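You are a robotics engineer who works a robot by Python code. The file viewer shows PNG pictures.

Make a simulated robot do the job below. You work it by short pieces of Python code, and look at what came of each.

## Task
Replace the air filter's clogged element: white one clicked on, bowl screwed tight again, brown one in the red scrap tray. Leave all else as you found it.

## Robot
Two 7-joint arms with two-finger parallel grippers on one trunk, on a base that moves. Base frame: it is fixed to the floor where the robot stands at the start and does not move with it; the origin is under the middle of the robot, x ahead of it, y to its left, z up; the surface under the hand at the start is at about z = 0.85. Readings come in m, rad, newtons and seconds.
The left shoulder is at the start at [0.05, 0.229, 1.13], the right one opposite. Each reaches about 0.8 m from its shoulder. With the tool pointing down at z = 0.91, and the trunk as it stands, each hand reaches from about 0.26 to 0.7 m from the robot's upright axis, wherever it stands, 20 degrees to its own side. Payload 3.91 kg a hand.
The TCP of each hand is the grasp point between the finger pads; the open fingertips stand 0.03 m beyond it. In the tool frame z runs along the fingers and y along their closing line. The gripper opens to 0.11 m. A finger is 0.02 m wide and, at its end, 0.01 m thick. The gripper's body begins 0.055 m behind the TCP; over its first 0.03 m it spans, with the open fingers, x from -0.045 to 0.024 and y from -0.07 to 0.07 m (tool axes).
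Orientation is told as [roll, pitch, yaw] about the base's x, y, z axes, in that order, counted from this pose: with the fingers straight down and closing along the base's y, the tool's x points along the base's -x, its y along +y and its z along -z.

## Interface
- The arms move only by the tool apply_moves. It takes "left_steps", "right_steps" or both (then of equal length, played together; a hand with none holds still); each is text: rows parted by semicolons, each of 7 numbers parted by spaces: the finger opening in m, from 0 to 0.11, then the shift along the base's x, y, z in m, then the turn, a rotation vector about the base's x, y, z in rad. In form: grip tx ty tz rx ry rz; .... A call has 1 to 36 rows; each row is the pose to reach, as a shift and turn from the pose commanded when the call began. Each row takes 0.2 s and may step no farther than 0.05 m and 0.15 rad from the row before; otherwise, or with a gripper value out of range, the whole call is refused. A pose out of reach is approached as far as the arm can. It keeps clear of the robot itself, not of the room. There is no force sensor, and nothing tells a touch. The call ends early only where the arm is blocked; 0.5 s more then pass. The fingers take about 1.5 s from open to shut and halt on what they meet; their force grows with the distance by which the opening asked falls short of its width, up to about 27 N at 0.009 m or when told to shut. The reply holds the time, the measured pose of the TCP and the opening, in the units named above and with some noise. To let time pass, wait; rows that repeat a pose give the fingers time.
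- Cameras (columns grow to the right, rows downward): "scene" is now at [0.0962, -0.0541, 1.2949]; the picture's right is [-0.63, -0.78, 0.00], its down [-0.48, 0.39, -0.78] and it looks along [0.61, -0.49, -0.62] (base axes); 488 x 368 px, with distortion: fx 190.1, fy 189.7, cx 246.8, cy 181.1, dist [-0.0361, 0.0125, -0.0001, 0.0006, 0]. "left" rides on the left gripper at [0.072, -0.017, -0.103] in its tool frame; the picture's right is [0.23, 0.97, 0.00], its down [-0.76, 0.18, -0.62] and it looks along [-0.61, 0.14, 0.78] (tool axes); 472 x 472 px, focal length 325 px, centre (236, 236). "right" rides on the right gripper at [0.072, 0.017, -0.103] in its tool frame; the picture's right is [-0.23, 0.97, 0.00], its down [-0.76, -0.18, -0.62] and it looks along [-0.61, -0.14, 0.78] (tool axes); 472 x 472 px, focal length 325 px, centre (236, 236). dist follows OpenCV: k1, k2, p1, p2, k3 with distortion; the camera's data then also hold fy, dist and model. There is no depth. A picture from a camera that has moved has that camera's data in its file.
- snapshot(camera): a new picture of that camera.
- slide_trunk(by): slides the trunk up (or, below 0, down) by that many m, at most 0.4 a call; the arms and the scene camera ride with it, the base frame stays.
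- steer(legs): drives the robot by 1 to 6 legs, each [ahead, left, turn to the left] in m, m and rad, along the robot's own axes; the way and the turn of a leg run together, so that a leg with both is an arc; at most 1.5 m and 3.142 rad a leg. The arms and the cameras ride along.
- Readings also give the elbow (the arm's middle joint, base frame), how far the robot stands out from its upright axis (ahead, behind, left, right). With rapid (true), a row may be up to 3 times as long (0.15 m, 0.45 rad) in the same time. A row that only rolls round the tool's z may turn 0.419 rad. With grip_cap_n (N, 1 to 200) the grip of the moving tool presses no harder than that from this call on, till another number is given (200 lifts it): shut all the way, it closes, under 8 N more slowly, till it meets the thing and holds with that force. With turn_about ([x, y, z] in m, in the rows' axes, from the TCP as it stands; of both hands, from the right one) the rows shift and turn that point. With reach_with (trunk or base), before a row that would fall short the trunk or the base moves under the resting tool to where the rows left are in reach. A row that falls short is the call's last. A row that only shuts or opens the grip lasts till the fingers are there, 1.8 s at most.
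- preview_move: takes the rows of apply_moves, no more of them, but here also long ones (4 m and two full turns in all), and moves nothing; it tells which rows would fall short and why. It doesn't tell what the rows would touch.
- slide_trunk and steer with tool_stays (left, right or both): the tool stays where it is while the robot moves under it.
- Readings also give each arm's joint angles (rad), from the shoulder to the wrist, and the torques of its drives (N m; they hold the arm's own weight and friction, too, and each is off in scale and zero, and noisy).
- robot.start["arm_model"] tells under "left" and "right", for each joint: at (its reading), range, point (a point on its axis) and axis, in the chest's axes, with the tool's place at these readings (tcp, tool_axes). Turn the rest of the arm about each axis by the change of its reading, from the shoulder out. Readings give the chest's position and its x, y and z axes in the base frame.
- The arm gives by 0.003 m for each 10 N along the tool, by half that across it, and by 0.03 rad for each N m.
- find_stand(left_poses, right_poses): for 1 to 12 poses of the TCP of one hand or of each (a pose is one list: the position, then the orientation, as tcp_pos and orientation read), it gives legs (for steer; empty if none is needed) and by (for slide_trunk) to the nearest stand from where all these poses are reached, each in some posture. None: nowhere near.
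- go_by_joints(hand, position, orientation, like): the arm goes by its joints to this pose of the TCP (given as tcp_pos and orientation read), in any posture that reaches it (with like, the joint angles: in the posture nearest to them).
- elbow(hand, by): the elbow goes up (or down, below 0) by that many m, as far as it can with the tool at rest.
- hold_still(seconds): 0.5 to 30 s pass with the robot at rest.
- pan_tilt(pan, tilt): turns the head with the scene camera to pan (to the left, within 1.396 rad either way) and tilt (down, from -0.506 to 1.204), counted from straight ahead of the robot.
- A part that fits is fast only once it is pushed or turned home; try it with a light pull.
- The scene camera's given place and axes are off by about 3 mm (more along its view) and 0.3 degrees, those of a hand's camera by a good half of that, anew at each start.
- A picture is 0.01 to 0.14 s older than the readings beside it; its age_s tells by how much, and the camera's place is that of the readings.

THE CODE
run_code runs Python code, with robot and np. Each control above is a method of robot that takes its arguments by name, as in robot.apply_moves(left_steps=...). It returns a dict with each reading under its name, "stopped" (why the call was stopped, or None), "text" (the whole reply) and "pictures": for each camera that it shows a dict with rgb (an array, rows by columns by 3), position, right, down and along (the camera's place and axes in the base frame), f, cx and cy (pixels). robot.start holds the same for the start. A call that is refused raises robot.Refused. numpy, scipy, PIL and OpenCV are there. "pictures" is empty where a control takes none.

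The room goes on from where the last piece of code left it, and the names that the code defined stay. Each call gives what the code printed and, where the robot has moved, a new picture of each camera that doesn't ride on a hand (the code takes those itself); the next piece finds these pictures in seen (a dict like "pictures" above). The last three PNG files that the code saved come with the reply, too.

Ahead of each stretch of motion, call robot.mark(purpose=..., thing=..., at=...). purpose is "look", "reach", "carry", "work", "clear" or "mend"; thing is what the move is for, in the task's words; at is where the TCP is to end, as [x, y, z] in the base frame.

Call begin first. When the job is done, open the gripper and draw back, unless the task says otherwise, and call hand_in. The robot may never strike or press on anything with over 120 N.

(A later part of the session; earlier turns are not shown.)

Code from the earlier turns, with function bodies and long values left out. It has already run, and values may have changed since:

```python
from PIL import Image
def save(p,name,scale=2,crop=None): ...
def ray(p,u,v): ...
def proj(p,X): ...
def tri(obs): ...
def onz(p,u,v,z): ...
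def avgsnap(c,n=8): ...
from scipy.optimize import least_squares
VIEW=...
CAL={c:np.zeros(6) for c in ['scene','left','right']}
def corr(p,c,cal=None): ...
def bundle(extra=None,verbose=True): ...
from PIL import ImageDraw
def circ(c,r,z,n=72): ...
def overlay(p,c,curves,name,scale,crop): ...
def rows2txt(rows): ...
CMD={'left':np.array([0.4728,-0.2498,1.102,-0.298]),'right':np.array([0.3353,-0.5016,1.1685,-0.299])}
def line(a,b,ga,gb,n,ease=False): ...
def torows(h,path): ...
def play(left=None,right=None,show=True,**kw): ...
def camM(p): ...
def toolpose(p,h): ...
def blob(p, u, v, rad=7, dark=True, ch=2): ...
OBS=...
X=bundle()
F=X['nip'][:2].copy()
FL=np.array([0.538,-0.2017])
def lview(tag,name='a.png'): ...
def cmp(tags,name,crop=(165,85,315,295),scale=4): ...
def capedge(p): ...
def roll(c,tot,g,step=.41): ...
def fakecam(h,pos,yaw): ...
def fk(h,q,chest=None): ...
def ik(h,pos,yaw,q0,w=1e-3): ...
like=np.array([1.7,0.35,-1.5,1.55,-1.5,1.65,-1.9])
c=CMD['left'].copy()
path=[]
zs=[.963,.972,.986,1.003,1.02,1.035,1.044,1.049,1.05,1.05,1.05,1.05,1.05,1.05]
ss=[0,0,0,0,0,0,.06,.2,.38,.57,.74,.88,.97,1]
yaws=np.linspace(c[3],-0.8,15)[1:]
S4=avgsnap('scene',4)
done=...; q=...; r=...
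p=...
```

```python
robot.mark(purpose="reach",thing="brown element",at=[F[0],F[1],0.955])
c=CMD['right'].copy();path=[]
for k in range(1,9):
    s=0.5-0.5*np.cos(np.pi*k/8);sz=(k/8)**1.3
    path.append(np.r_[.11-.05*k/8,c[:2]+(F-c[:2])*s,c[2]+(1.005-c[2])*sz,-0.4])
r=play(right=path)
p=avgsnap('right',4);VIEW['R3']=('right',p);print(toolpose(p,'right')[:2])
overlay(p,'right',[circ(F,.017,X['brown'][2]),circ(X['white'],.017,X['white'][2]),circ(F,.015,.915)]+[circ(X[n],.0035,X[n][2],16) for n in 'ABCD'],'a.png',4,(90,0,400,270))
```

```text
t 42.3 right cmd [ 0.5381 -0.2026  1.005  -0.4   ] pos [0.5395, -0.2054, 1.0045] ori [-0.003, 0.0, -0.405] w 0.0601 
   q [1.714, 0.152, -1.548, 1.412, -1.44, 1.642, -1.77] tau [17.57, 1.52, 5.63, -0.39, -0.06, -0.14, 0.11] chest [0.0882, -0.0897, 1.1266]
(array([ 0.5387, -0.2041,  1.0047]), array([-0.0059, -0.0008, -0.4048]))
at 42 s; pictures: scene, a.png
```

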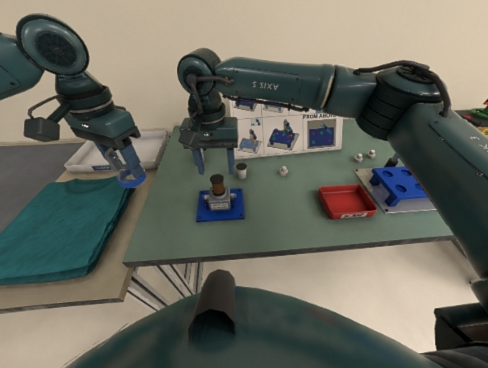

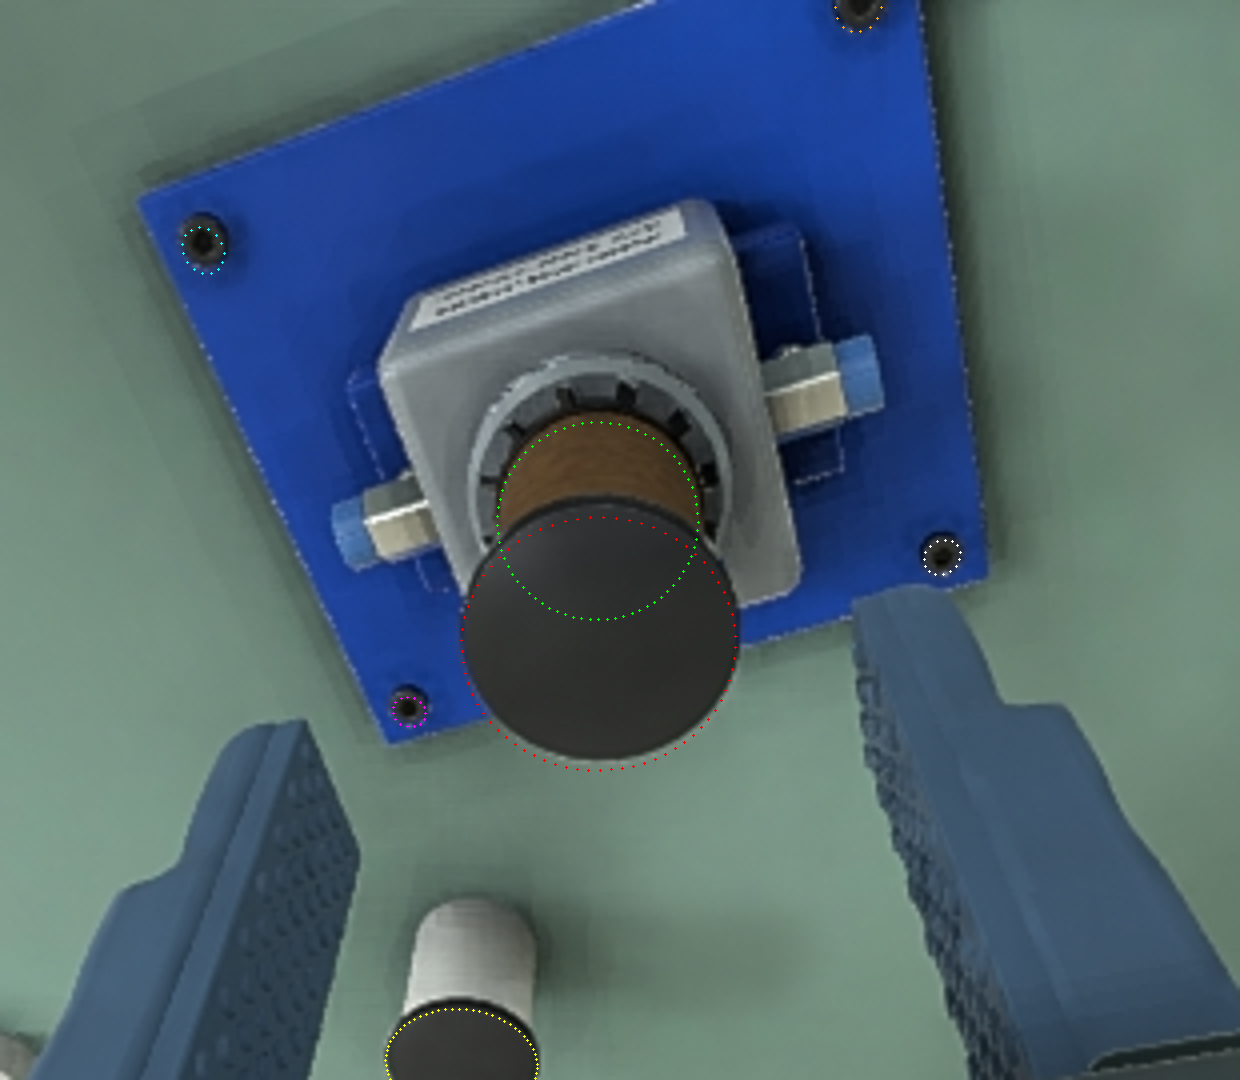

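```python
OBS+=[('R3','A',140.75,60,.4),('R3','B',192,176.75,.4),('R3','D',325.25,138.25,.4),('R3','brown',240.25,158.3,.7),('R2','A',367.6,35.2,.4),('R2','knob',247.2,232.8,.7),
('L3','D',279/2.4,288/2.4,.5),('L3','A',847/2.4,336/2.4,.5),('L4','D',829/2.4,108/2.4,.5),('L5','A',837/2.4,126/2.4,.5),('L10','C',100,106.5,.6)]
VOFF={}
def cview(tag):
    c,p=VIEW[tag];return corr(corr(p,c),c,VOFF.get(tag,np.zeros(6)))
def bundle2(circles=(),verbose=True):
    names=sorted({o[1] for o in OBS}|{c[1] for c in circles});tags=sorted({o[0] for o in OBS}|{c[0] for c in circles})
    cams=['scene','left','right'];nn=len(names)
    X0=[X[n] if n in X else tri([(VIEW[v][1],u,w) for v,m,u,w,s in OBS if m==n])[0] for n in names]
    def un(x): return {c:x[6*i:6*i+6] for i,c in enumerate(cams)},{n:x[18+3*i:21+3*i] for i,n in enumerate(names)},{t:x[18+3*nn+6*i:24+3*nn+6*i] for i,t in enumerate(tags)}
    def res(x):
        cal,XX,vo=un(x);out=[]
        V={k:corr(corr(VIEW[k][1],VIEW[k][0],cal[VIEW[k][0]]),None,vo[k]) for k in tags}
        for v,n,u,w,s in OBS: out+=list((proj(V[v],XX[n])[0]-[u,w])/s)
        out+=list(cal['scene']/[.003,.003,.005,.005,.005,.005])
        for c in cams[1:]: out+=list(cal[c]/[.0015,.0015,.002,.003,.003,.003])
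        for t in tags: out+=list(vo[t]/[.0005,.0005,.0005,.001,.001,.001])
        for n in 'BCD': out.append((XX[n][2]-XX['A'][2])/.0002)
        out+=list((XX['nip'][:2]-XX['brown'][:2])/.0002)
        return np.array(out)
    s=least_squares(res,np.r_[np.concatenate([CAL[c] for c in cams]),np.ravel(X0),np.zeros(6*len(tags))],x_scale=1e-3,loss='soft_l1',f_scale=2)
    cal,XX,vo=un(s.x);sd=un(np.sqrt(np.diag(np.linalg.inv(s.jac.T@s.jac))))
    CAL.update(cal);VOFF.update(vo)
    if verbose:
        print('rms',np.sqrt(np.mean(s.fun**2)))
        for c in cams: print(c,cal[c],sd[0][c])
        for n in names: print(n,XX[n],sd[1][n])
        for t in tags: print(t,vo[t])
    return XX
X=bundle2();F=X['brown'][:2].copy()
```

```text
rms 0.4096299131880814
scene [-0.0011 -0.0022  0.0031  0.0053 -0.0021 -0.0022] [0.002  0.0022 0.003  0.0039 0.0034 0.0039]
left [-0.0011  0.0013  0.0014 -0.0019  0.002   0.0008] [0.0005 0.001  0.0012 0.0021 0.0017 0.0017]
right [-0.0008  0.0005  0.0017  0.0038 -0.0002 -0.0004] [0.0007 0.001  0.0012 0.0023 0.002  0.0019]
A [ 0.4767 -0.2403  0.8608] [0.0003 0.0003 0.0015]
B [ 0.5633 -0.2703  0.8608] [0.0004 0.0004 0.0015]
C [ 0.5129 -0.1346  0.8608] [0.0003 0.0003 0.0015]
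D [ 0.5996 -0.1645  0.8608] [0.0004 0.0003 0.0015]
brown [ 0.5382 -0.2024  0.9558] [0.0004 0.0003 0.0016]
knob [ 0.5809 -0.4369  0.8773] [0.0023 0.0011 0.0034]
knob2 [ 0.5318 -0.725   0.8747] [0.0035 0.0046 0.0054]
nip [ 0.5381 -0.2025  0.9901] [0.0004 0.0003 0.0015]
pb [ 0.4894 -0.6756  0.8561] [0.0023 0.0031 0.0044]
white [ 0.6257 -0.3049  0.8943] [0.0022 0.0007 0.003 ]
L0 [ 0.0002  0.     -0.0001 -0.0001  0.0002  0.    ]
L1 [ 0.     -0.0003 -0.0001  0.0003  0.     -0.    ]
L10 [ 0.      0.0001  0.0001 -0.0002  0.0001 -0.    ]
L2 [ 0.     -0.0001  0.      0.0001  0.0003  0.0001]
L3 [-0.0001  0.     -0.0001 -0.     -0.0001  0.0001]
L4 [-0.0002  0.0001  0.0001 -0.0001 -0.0002 -0.0001]
L5 [-0.      0.0001  0.0001 -0.0001 -0.0001  0.    ]
R0 [-0.0002 -0.0003  0.      0.0004 -0.0004  0.    ]
R1 [ 0.0001  0.0001 -0.     -0.0002  0.0001  0.0001]
R2 [ 0.     -0.0001 -0.0001  0.0001  0.0001 -0.0001]
R3 [ 0.      0.0003  0.0002 -0.      0.0002 -0.    ]
S0 [-0.0001 -0.0001 -0.      0.0003 -0.0004  0.    ]
S1 [ 0.0001  0.      0.     -0.0001  0.0003 -0.0001]
at 42 s; pictures: none, as the robot has not moved
```

```python
FR=np.array([0.5378,-0.2015])
robot.mark(purpose="reach",thing="brown element",at=[FR[0],FR[1],0.952])
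path=line(CMD['right'],[*FR,0.952,-0.4],.06,.05,5,ease=True)
path.append(np.r_[0,path[-1][1:]])
r=play(right=path)
def rview(tag,name='a.png',curves=None,crop=(110,0,370,290),scale=4):
    p=avgsnap('right',4);VIEW[tag]=('right',p);print(tag,toolpose(p,'right')[:2])
    if curves is None: curves=[circ(F,.017,X['brown'][2]),circ(F,.015,.911)]+[circ(X[n],.0035,X[n][2],16) for n in 'ABCD']
    overlay(p,'right',curves,name,scale,crop);return p
p=rview('R4')
p=avgsnap('left',3);VIEW['L11']=('left',p);save(p,'b.png',8,(0,120,120,250))
```

```text
t 44.3 right cmd [ 0.5378 -0.2015  0.952  -0.4   ] pos [0.5392, -0.2032, 0.9517] ori [-0.005, -0.002, -0.403] w 0.0337 
   q [1.63, 0.152, -1.604, 1.433, -1.511, 1.559, -1.759] tau [18.2, -1.08, 5.91, -0.37, 0.07, -0.54, 0.02] chest [0.0881, -0.0898, 1.1266]
R4 (array([ 0.5393, -0.203 ,  0.9517]), array([-0.0051,  0.0006, -0.4017]))
at 44 s; pictures: scene, a.png, b.png
```

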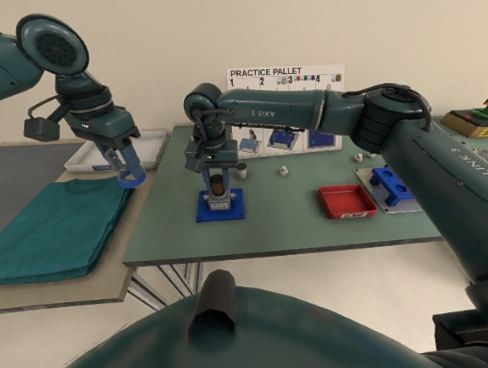

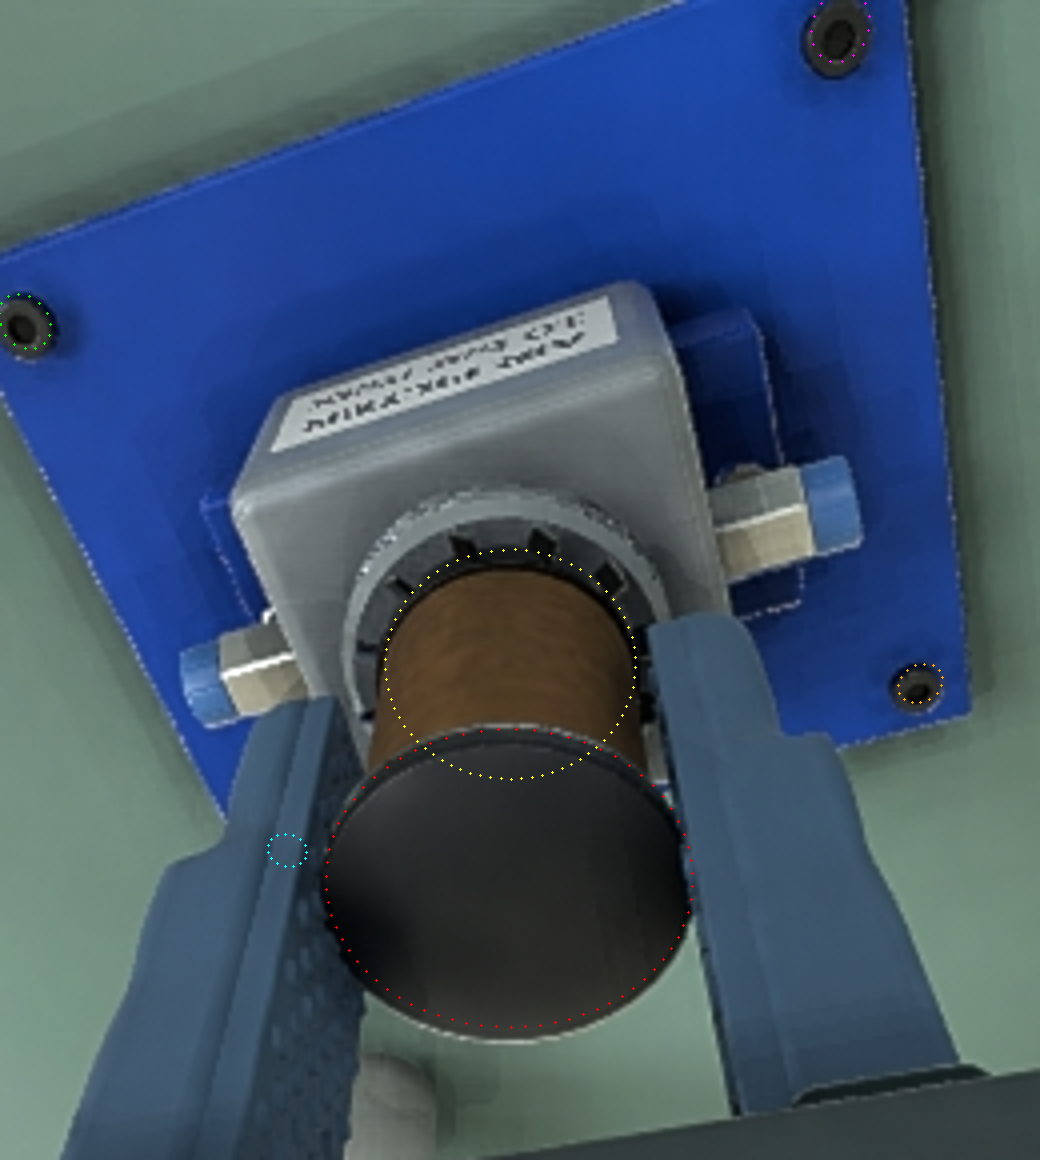

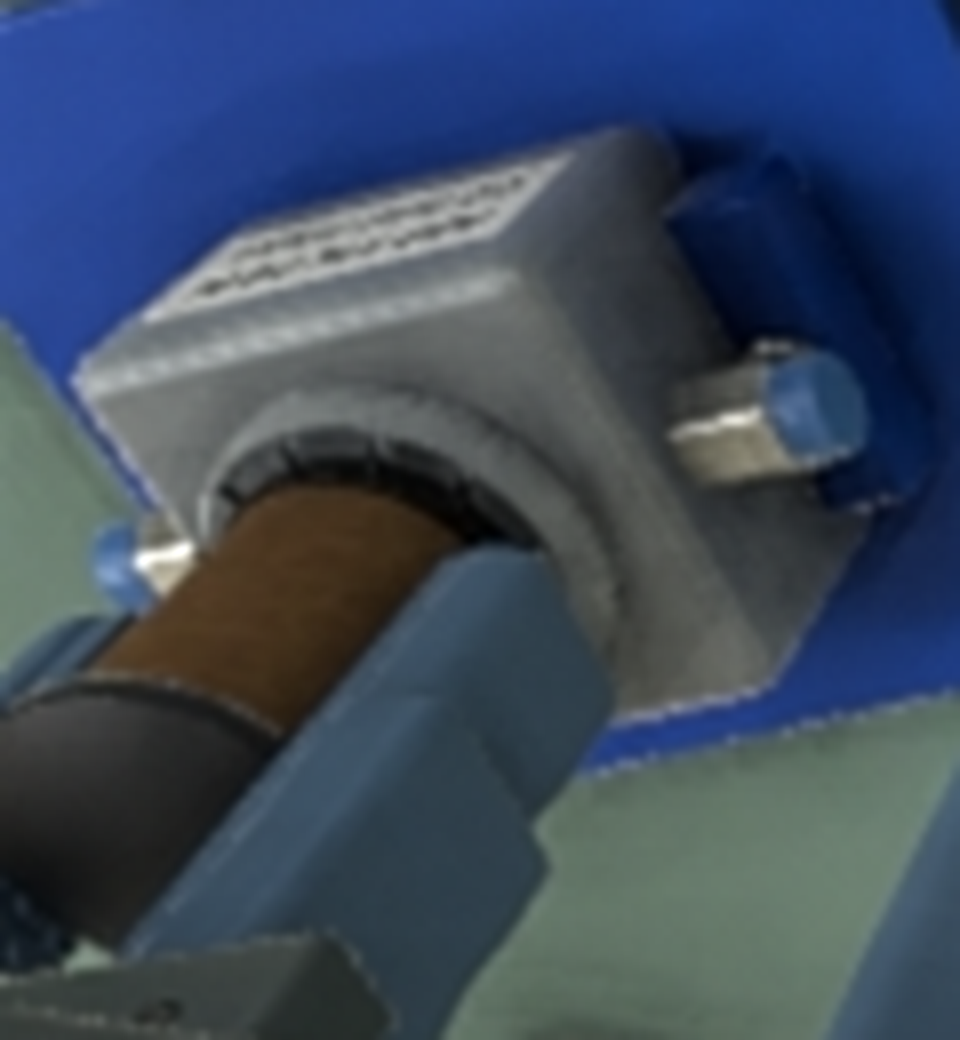

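```python
robot.mark(purpose="work",thing="brown element",at=[FR[0],FR[1],1.01])
path=[np.r_[0,FR,z,-0.4] for z in [.954,.957,.960,.964,.969,.976,.986,.998,1.01]]
r=play(right=path)
p=rview('R5')
p=avgsnap('left',3);VIEW['L12']=('left',p);save(p,'b.png',8,(0,120,120,250))
```

```text
t 46.5 right cmd [ 0.5378 -0.2015  1.01   -0.4   ] pos [0.5381, -0.2019, 1.01] ori [-0.003, 0.0, -0.399] w 0.0337 
   q [1.719, 0.147, -1.536, 1.412, -1.435, 1.653, -1.766] tau [17.87, 0.49, 5.59, -0.45, 0.03, -0.01, 0.08] chest [0.0881, -0.0896, 1.1266]
R5 (array([ 0.5383, -0.2001,  1.0107]), array([-0.0026,  0.0012, -0.3984]))
at 47 s; pictures: scene, a.png, b.png
```

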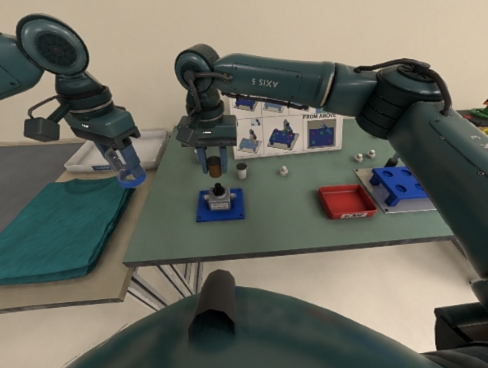

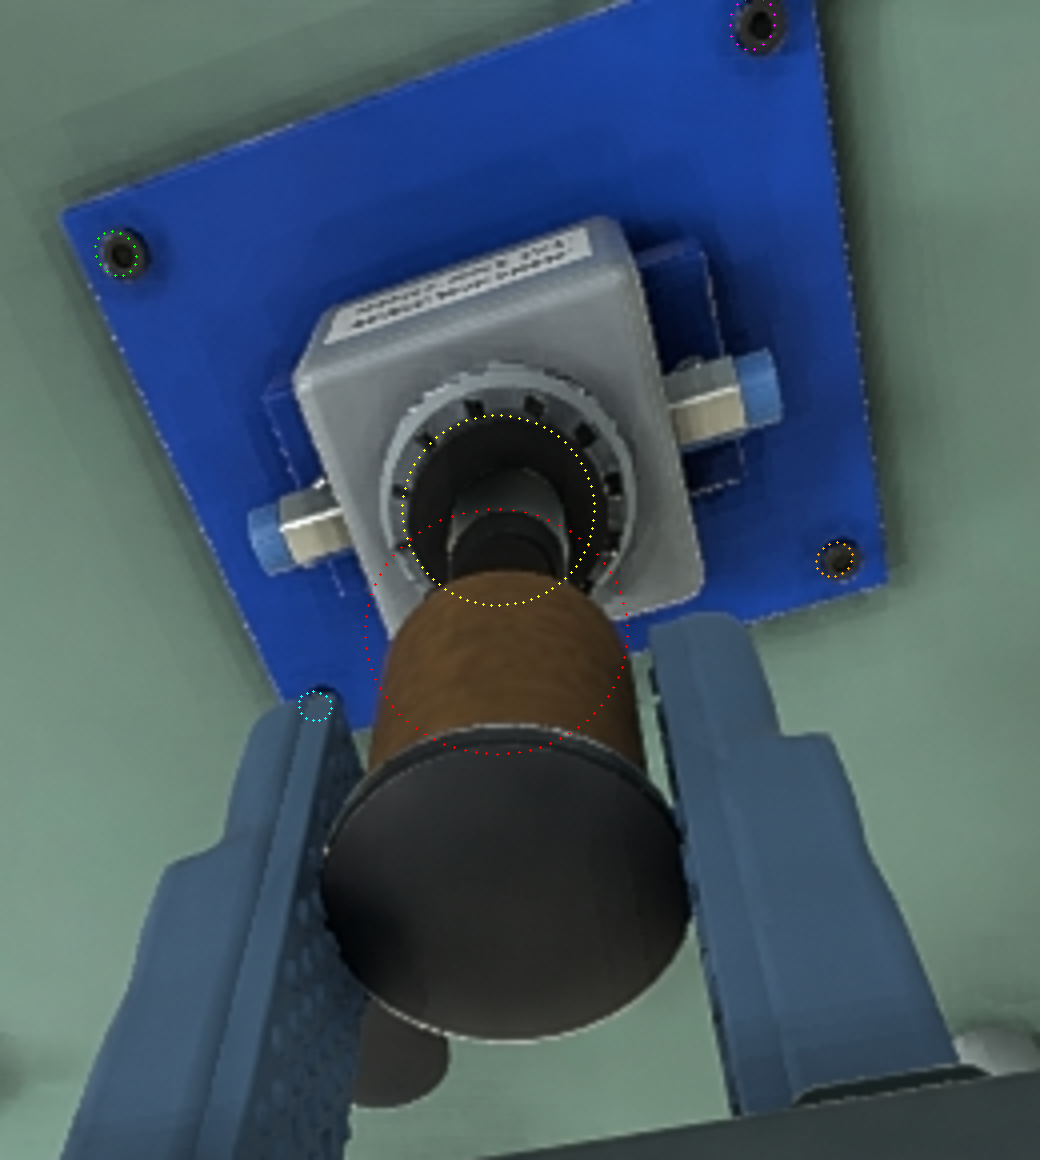

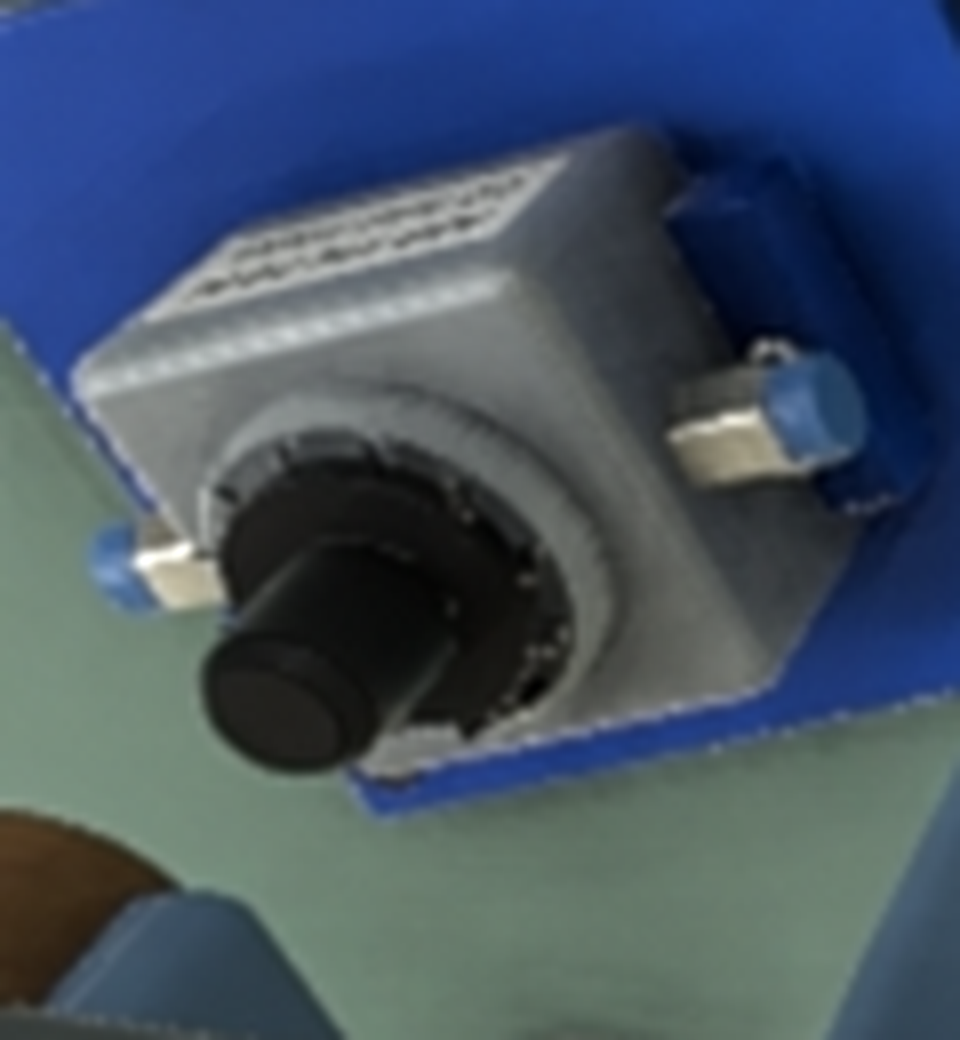

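```python
a,b,c2=cview('R0'),cview('R1'),cview('R2')
T=[tri([(a,40/2,188/2),(b,367/2,186/2)]),tri([(a,262/2,208/2),(b,581/2,140/2),(c2,240/2.5,226/2.5)]),tri([(a,272/2,352/2),(b,593/2,301/2),(c2,357/2.5,457/2.5)]),tri([(a,83/2,337/2),(b,408/2,332/2),(c2,113/2.5,520/2.5)])]
for t in T: print(t)
TC=np.mean([t[0] for t in T],0);print(TC)
cv=[circ(F,.015,.915),circ(F,.009,.915),circ(F,.009,.937),circ(F,.007,.940),circ(F,.021,.903),circ(F,.021,.911)]
overlay(VIEW['L12'][1],'left',cv,'a.png',10,(0,140,100,230))
overlay(VIEW['R5'][1],'right',cv,'b.png',10,(190,80,290,170))
```

```text
(array([ 0.3316, -0.5679,  0.881 ]), [[0.1, 0.2], [-0.1, -0.2]])
(array([ 0.3713, -0.4529,  0.8785]), [[-1.6, 0.8], [0.3, -0.8], [1.5, -0.9]])
(array([ 0.4591, -0.4848,  0.8809]), [[-1.2, 1.2], [0.1, -0.5], [0.9, -1.4]])
(array([ 0.4186, -0.5979,  0.8815]), [[0.1, -0.4], [0.1, 0.2], [-0.1, 0.3]])
[ 0.3952 -0.5259  0.8805]
at 47 s; pictures: a.png, b.png
```

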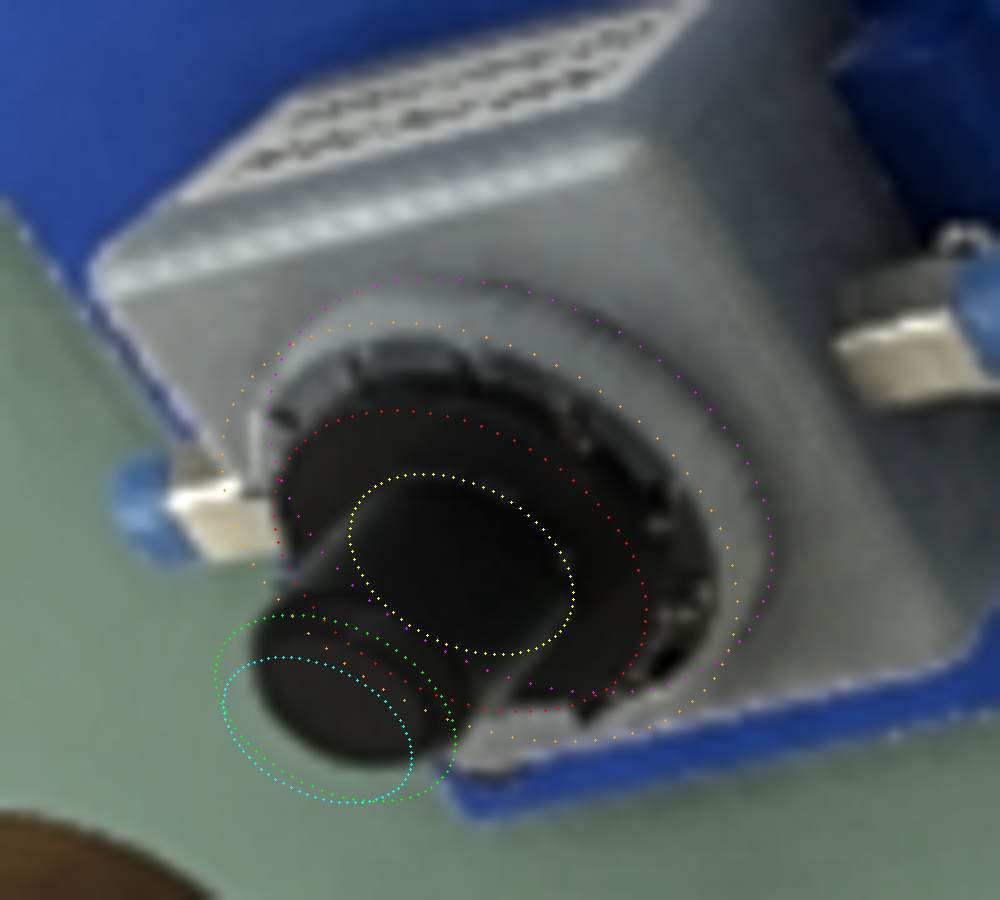

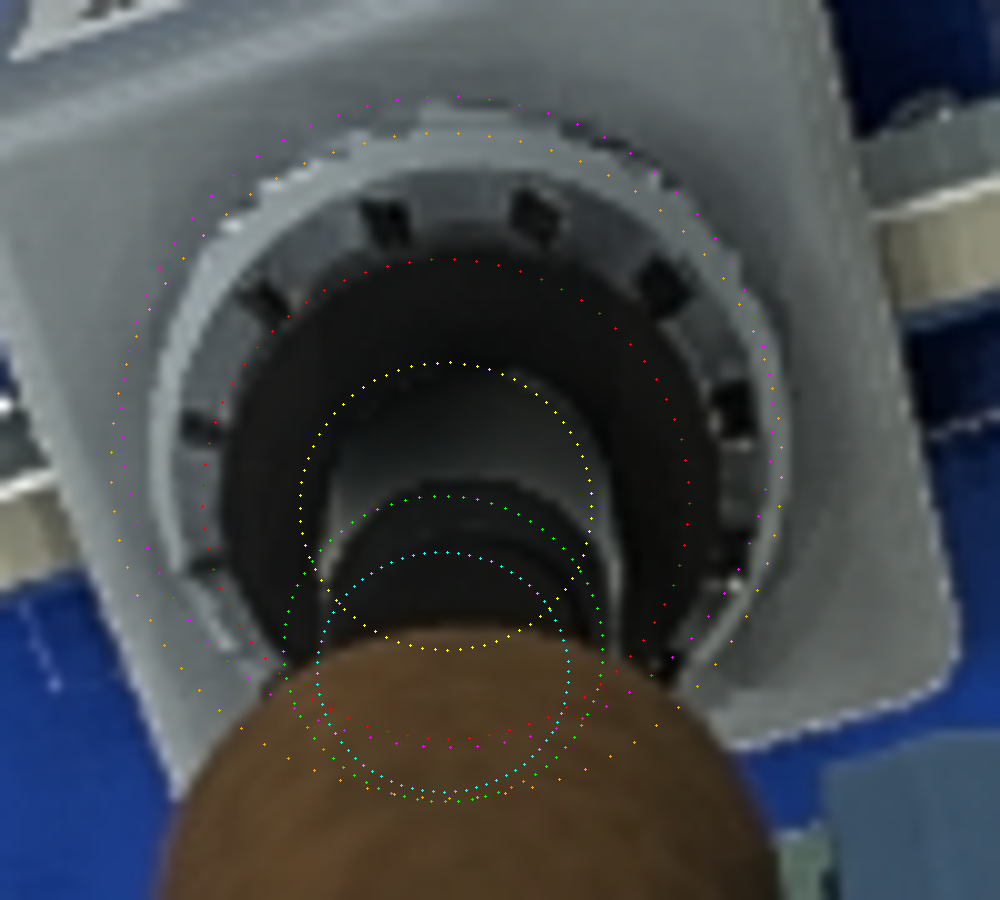

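```python
robot.mark(purpose="carry",thing="brown element",at=[0.395,-0.526,0.8905])
c=CMD['right'].copy();path=[]
ss=[.04,.14,.26,.385,.51,.635,.755,.86,.94,.985,1,1,1,1]
zs=[1.011,1.011,1.009,1.005,.998,.989,.977,.963,.946,.928,.912,.900,.893,.8905]
for s,z in zip(ss,zs): path.append(np.r_[0,c[:2]+(np.array([.395,-.526])-c[:2])*s,z,-0.4])
print(robot.preview_move(right_steps=torows('right',path))['text'])
r=play(right=path)
p=avgsnap('right',3);VIEW['R6']=('right',p);print(toolpose(p,'right')[:2]);save(p,'a.png',2.4,(0,0,472,340))
S5=avgsnap('scene',3);save(S5,'b.png',8,(290,140,400,235))
```

```text
every row is in reach
t 49.6 right cmd [ 0.395  -0.526   0.8905 -0.4   ] pos [0.3969, -0.525, 0.8931] ori [-0.003, 0.0, -0.399] w 0.0336 
   q [1.496, 1.178, -1.634, 1.897, -1.644, 1.457, -2.316] tau [9.47, 0.02, 4.31, -0.1, 0.05, -0.17, -0.02] chest [0.0869, -0.0875, 1.1306]
(array([ 0.3964, -0.5245,  0.894 ]), array([-0.0033, -0.001 , -0.3993]))
at 50 s; pictures: scene, a.png, b.png
```

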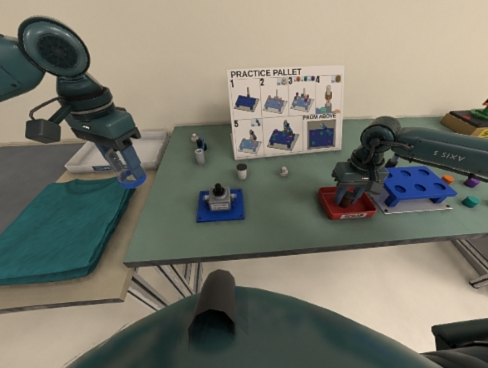

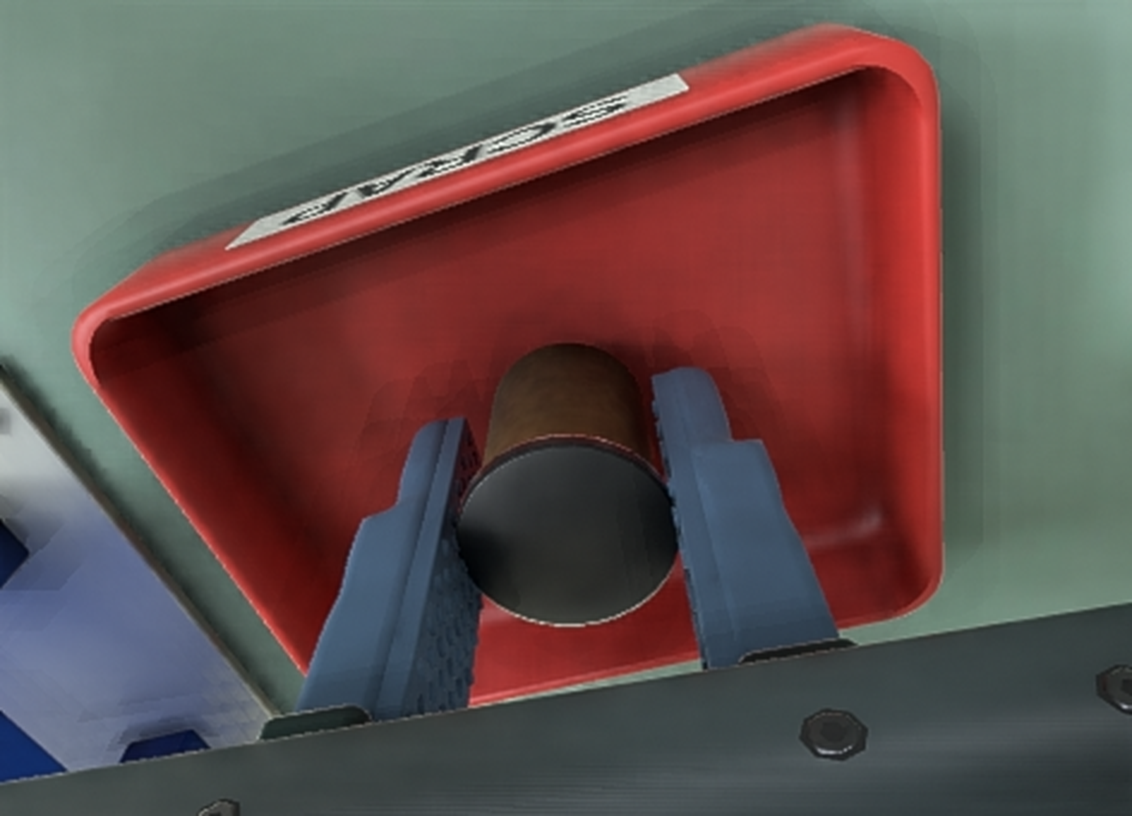

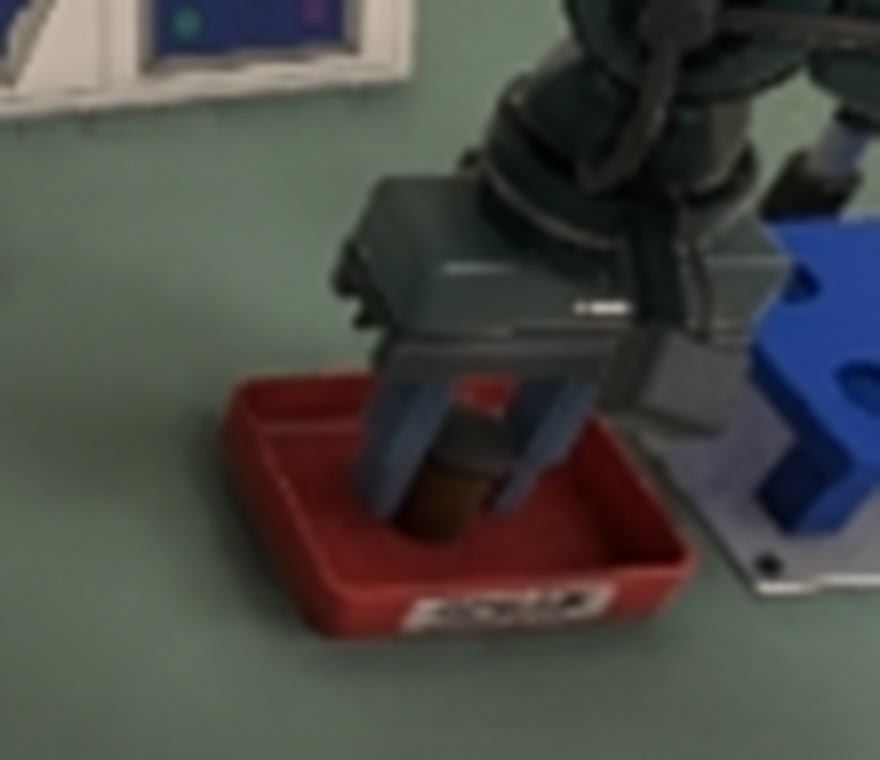

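```python
W=np.array([0.6255,-0.3045])
robot.mark(purpose="clear",thing="brown element",at=[0.395,-0.526,0.95])
c=CMD['right'].copy();c[2]=.893
path=[np.r_[0,c],np.r_[.06,c]]+[np.r_[.06,c[:2],z,-.4] for z in (.903,.922,.94)]
r=play(right=path,show=False)
robot.mark(purpose="reach",thing="white element",at=[W[0],W[1],0.89])
ss=[.05,.17,.31,.45,.59,.72,.84,.93,.985,1]
zs=[.952,.96,.965,.967,.967,.965,.961,.955,.948,.942]
path=[np.r_[.06,c[:2]+(W-c[:2])*s,z,-.4] for s,z in zip(ss,zs)]
print(robot.preview_move(right_steps=torows('right',path))['text'])
r=play(right=path)
p=rview('R7',curves=[circ(X['white'],.017,X['white'][2]),circ(X['white'],.015,.85)]+[circ(X[n],.0035,X[n][2],16) for n in 'ABCD'],crop=(100,0,472,290),scale=3.2)
```

```text
every row is in reach
t 53.9 right cmd [ 0.6255 -0.3045  0.942  -0.4   ] pos [0.6265, -0.3062, 0.9399] ori [-0.003, 0.0, -0.399] w 0.0597 
   q [1.585, 0.145, -1.592, 0.97, -1.552, 1.566, -2.215] tau [19.79, 0.17, 4.67, 0.06, -0.07, -0.14, 0.12] chest [0.0885, -0.0891, 1.1296]
R7 (array([ 0.6262, -0.3044,  0.9399]), array([-0.0034,  0.0008, -0.3985]))
at 54 s; pictures: scene, a.png
```

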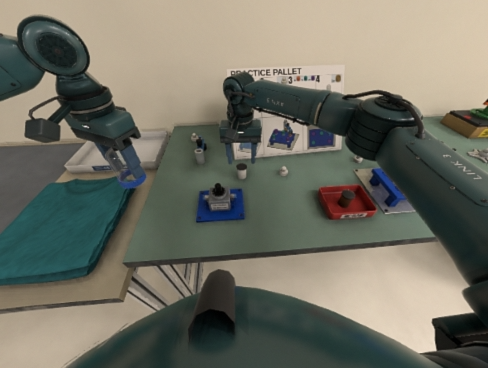

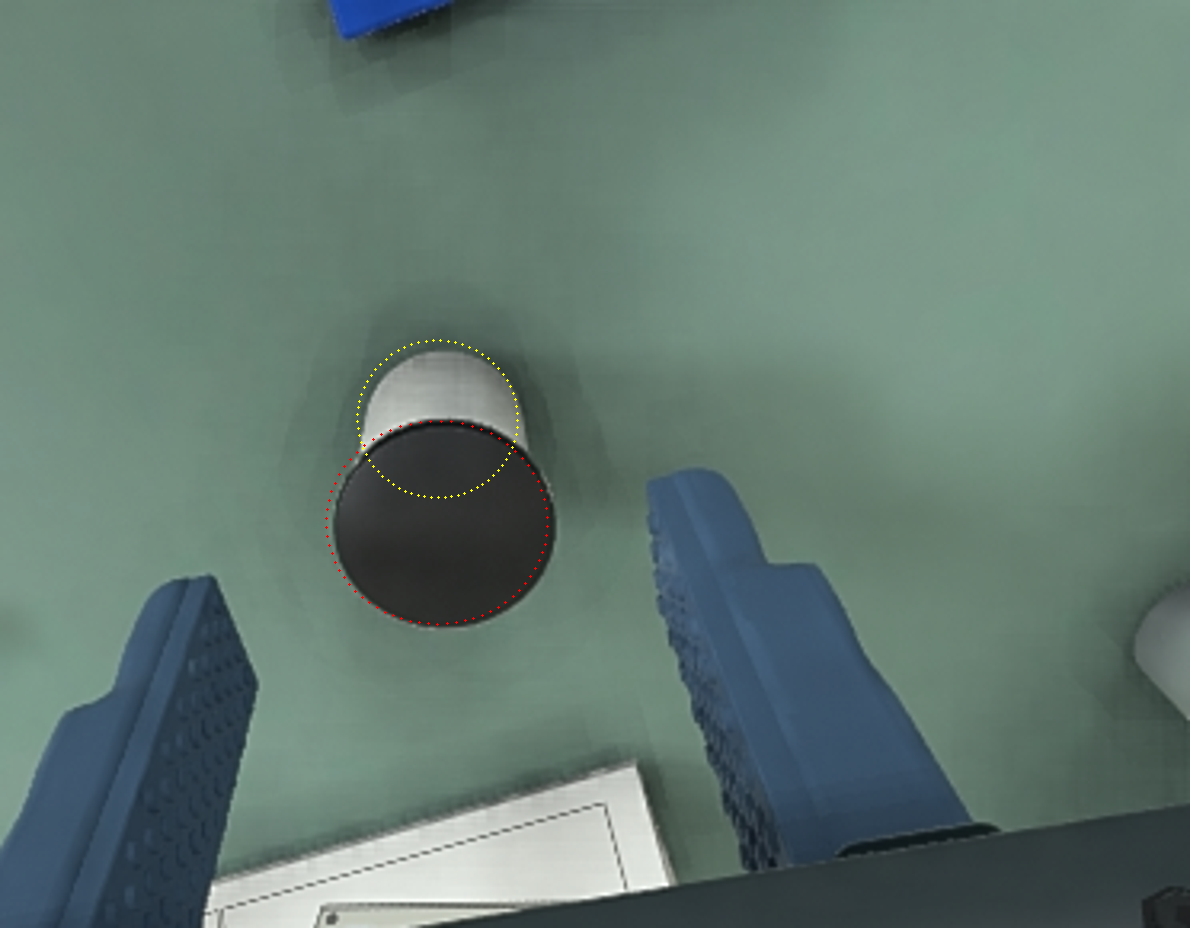

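```python
W=np.array([0.6258,-0.3044])
robot.mark(purpose="reach",thing="white element",at=[W[0],W[1],0.891])
path=line(CMD['right'],[*W,0.8912,-0.4],.06,.046,5,ease=True)
path.append(np.r_[0,path[-1][1:]])
r=play(right=path)
p=avgsnap('right',4);VIEW['R8']=('right',p);print(toolpose(p,'right')[:2])
cmp(['R4','R8'],'a.png',crop=(175,120,305,275),scale=5)
```

```text
t 55.9 right cmd [ 0.6258 -0.3044  0.8912 -0.4   ] pos [0.6254, -0.3045, 0.8917] ori [0.002, 0.0, -0.399] w 0.0336 
   q [1.506, 0.143, -1.621, 0.96, -1.587, 1.485, -2.222] tau [20.75, -0.86, 4.64, -0.18, 0.03, -0.03, 0.05] chest [0.0886, -0.0892, 1.1295]
(array([ 0.6249, -0.3049,  0.8923]), array([ 0.0018,  0.0013, -0.3989]))
at 56 s; pictures: scene, a.png
```

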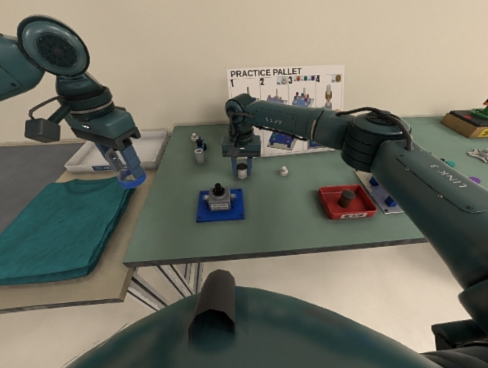

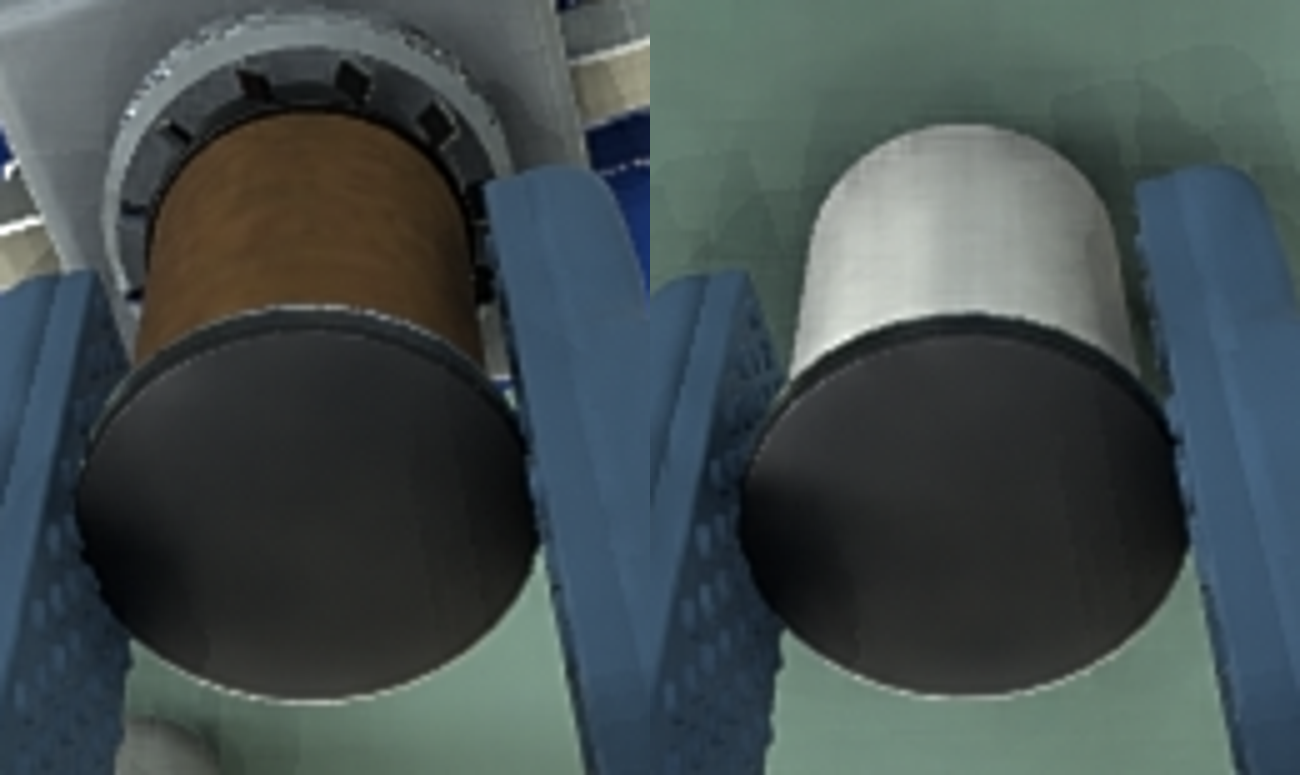

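```python
from scipy.ndimage import map_coordinates,gaussian_filter
def handcam(h):
    q=fakecam(h,[0,0,0],0.);return corr(q,h)
def edgepts(p,cam,pts3,cen3,span=3.5):
    a=np.asarray(p['rgb'],float);a=np.stack([gaussian_filter(a[...,k],.5) for k in range(3)],-1)
    uv=proj(cam,pts3);c=proj(cam,cen3)[0];out=[]
    t=np.gradient(uv,axis=0);t/=np.linalg.norm(t,axis=1)[:,None];n=np.stack([t[:,1],-t[:,0]],1)
    s=np.arange(-span,span+.01,.1)
    for u,nn in zip(uv,n):
        q=u[None]+s[:,None]*nn[None]-.5
        pr=np.stack([map_coordinates(a[...,k],[q[:,1],q[:,0]],order=1) for k in range(3)],-1)
        g=np.linalg.norm(np.gradient(gaussian_filter(pr,(4,0)),axis=0),axis=1)
        i=np.argmax(g);out.append((u+s[i]*nn,nn,g[i]*10))
    return out
def arc(c,r,z,a0,a1,n=25):
    a=np.radians(np.linspace(a0,a1,n));return np.stack([c[0]+r*np.cos(a),c[1]+r*np.sin(a),z+0*a],1)
def elem_arcs(x,H=.045):
    tl=x[3:5] if len(x)>3 else np.zeros(2)
    return [arc(x,.017,x[2],-50,62),arc(x,.017,x[2]-.003,125,250),arc(x[:2]+tl,.015,x[2]-H,105,262)]
def fitelem(p,x0,cam=None,arcs=elem_arcs,it=4):
    cam=handcam('right') if cam is None else cam;x=np.array(x0,float)
    for k in range(it):
        E=[edgepts(p,cam,a,[x[:3]],span=4 if k==0 else 2.5) for a in arcs(x)]
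        def res(y): return np.concatenate([[(u-e[0])@e[1] for u,e in zip(proj(cam,a),Ea)] for a,Ea in zip(arcs(y),E)])
        s=least_squares(res,x,x_scale=1e-3,loss='soft_l1',f_scale=.4);x=s.x
    return x,np.sqrt(np.mean(s.fun**2))
for t in ['R4','R5','R6','R8']:
    print(t,fitelem(VIEW[t][1],[0,0,.004]),fitelem(VIEW[t][1],[0,0,.004,0,0]))
def ov2(p,cam,curves,name,scale,crop):
    im=Image.fromarray(np.asarray(p['rgb']).astype(np.uint8)).crop(crop)
    im=im.resize((int(im.width*scale),int(im.height*scale)),Image.BICUBIC);d=ImageDraw.Draw(im)
    cols=['red','yellow','lime','cyan','magenta','orange','white']
    for i,cv in enumerate(curves):
        for u,v in (proj(cam,cv)-crop[:2])*scale: d.ellipse([u-1.5,v-1.5,u+1.5,v+1.5],fill=cols[i%7])
    im.save(name)
for t,n in (('R4','a.png'),('R8','b.png')):
    x,_=fitelem(VIEW[t][1],[0,0,.004]);ov2(VIEW[t][1],handcam('right'),elem_arcs(x),n,6,(175,120,305,275))
```

```text
R4 (array([ 0.0005, -0.0005,  0.0039]), np.float64(0.9443927542192269)) (array([-0.0004, -0.0004,  0.005 ,  0.0011, -0.0002]), np.float64(0.5669514178266453))
R5 (array([ 0.0009, -0.0005,  0.0035]), np.float64(0.8826899678337956)) (array([-0.0006, -0.0004,  0.0053,  0.0012, -0.0002]), np.float64(0.5896851532680627))
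R6 (array([ 0.0012, -0.0006,  0.0033]), np.float64(0.9719744889545212)) (array([-0.0002, -0.0001,  0.0049,  0.0011, -0.0005]), np.float64(0.7147768167044992))
R8 (array([ 0.0029, -0.0006,  0.0009]), np.float64(0.9922554835931598)) (array([ 0.0014, -0.0002,  0.0026,  0.0014, -0.0005]), np.float64(0.4549463923134476))
at 56 s; pictures: a.png, b.png
```

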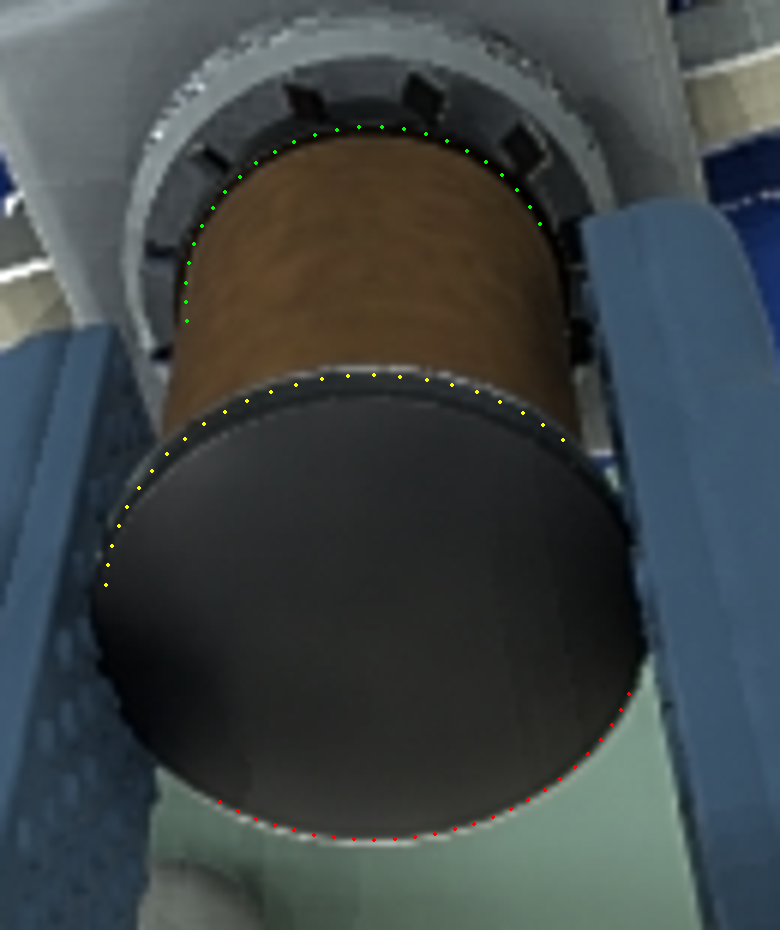

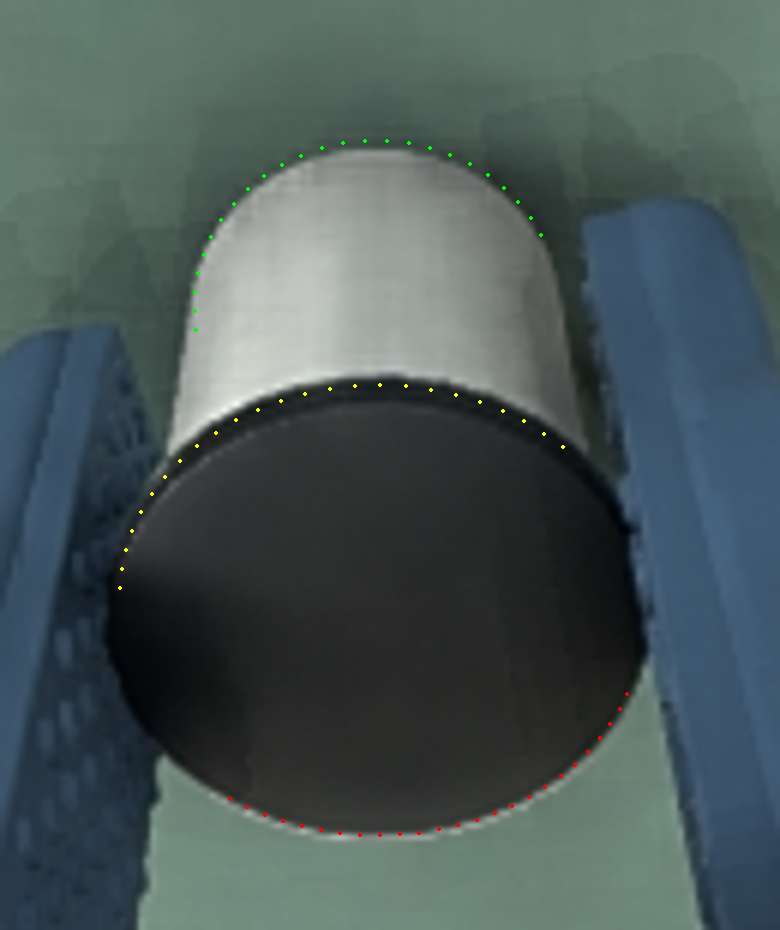

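```python
fw=np.array([np.cos(-.4),np.sin(-.4)])
G=np.array([0.5384,-0.2022])-0.0019*fw
robot.mark(purpose="carry",thing="white element",at=[G[0],G[1],0.954])
ss=[0,0,.04,.15,.33,.54,.74,.89,.975,1,1]
zs=[.897,.914,.938,.962,.98,.99,.993,.992,.989,.986,.984]
path=[np.r_[0,W+(G-W)*s,z,-.4] for s,z in zip(ss,zs)]
r=play(right=path)
p=rview('R9',curves=[circ(F,.0085,.933),circ(F,.020,.911)]+[circ(X[n],.0035,X[n][2],16) for n in 'ABCD'],crop=(100,0,370,290))
print(fitelem(p,[0.002,0,.002,0.001,0]))
p=avgsnap('left',3);VIEW['L13']=('left',p);save(p,'b.png',8,(0,130,120,260))
```

```text
t 58.4 right cmd [ 0.5366 -0.2015  0.984  -0.4   ] pos [0.536, -0.2018, 0.9854] ori [0.002, 0.0, -0.399] w 0.0336 
   q [1.676, 0.161, -1.562, 1.442, -1.471, 1.607, -1.756] tau [17.26, 1.11, 5.67, -0.43, -0.02, -0.13, -0.03] chest [0.0875, -0.0894, 1.1277]
R9 (array([ 0.5361, -0.2025,  0.9848]), array([ 0.0019,  0.0021, -0.3986]))
(array([ 0.0011, -0.0003,  0.003 ,  0.0015, -0.0003]), np.float64(0.4168680020538707))
at 58 s; pictures: scene, a.png, b.png
```

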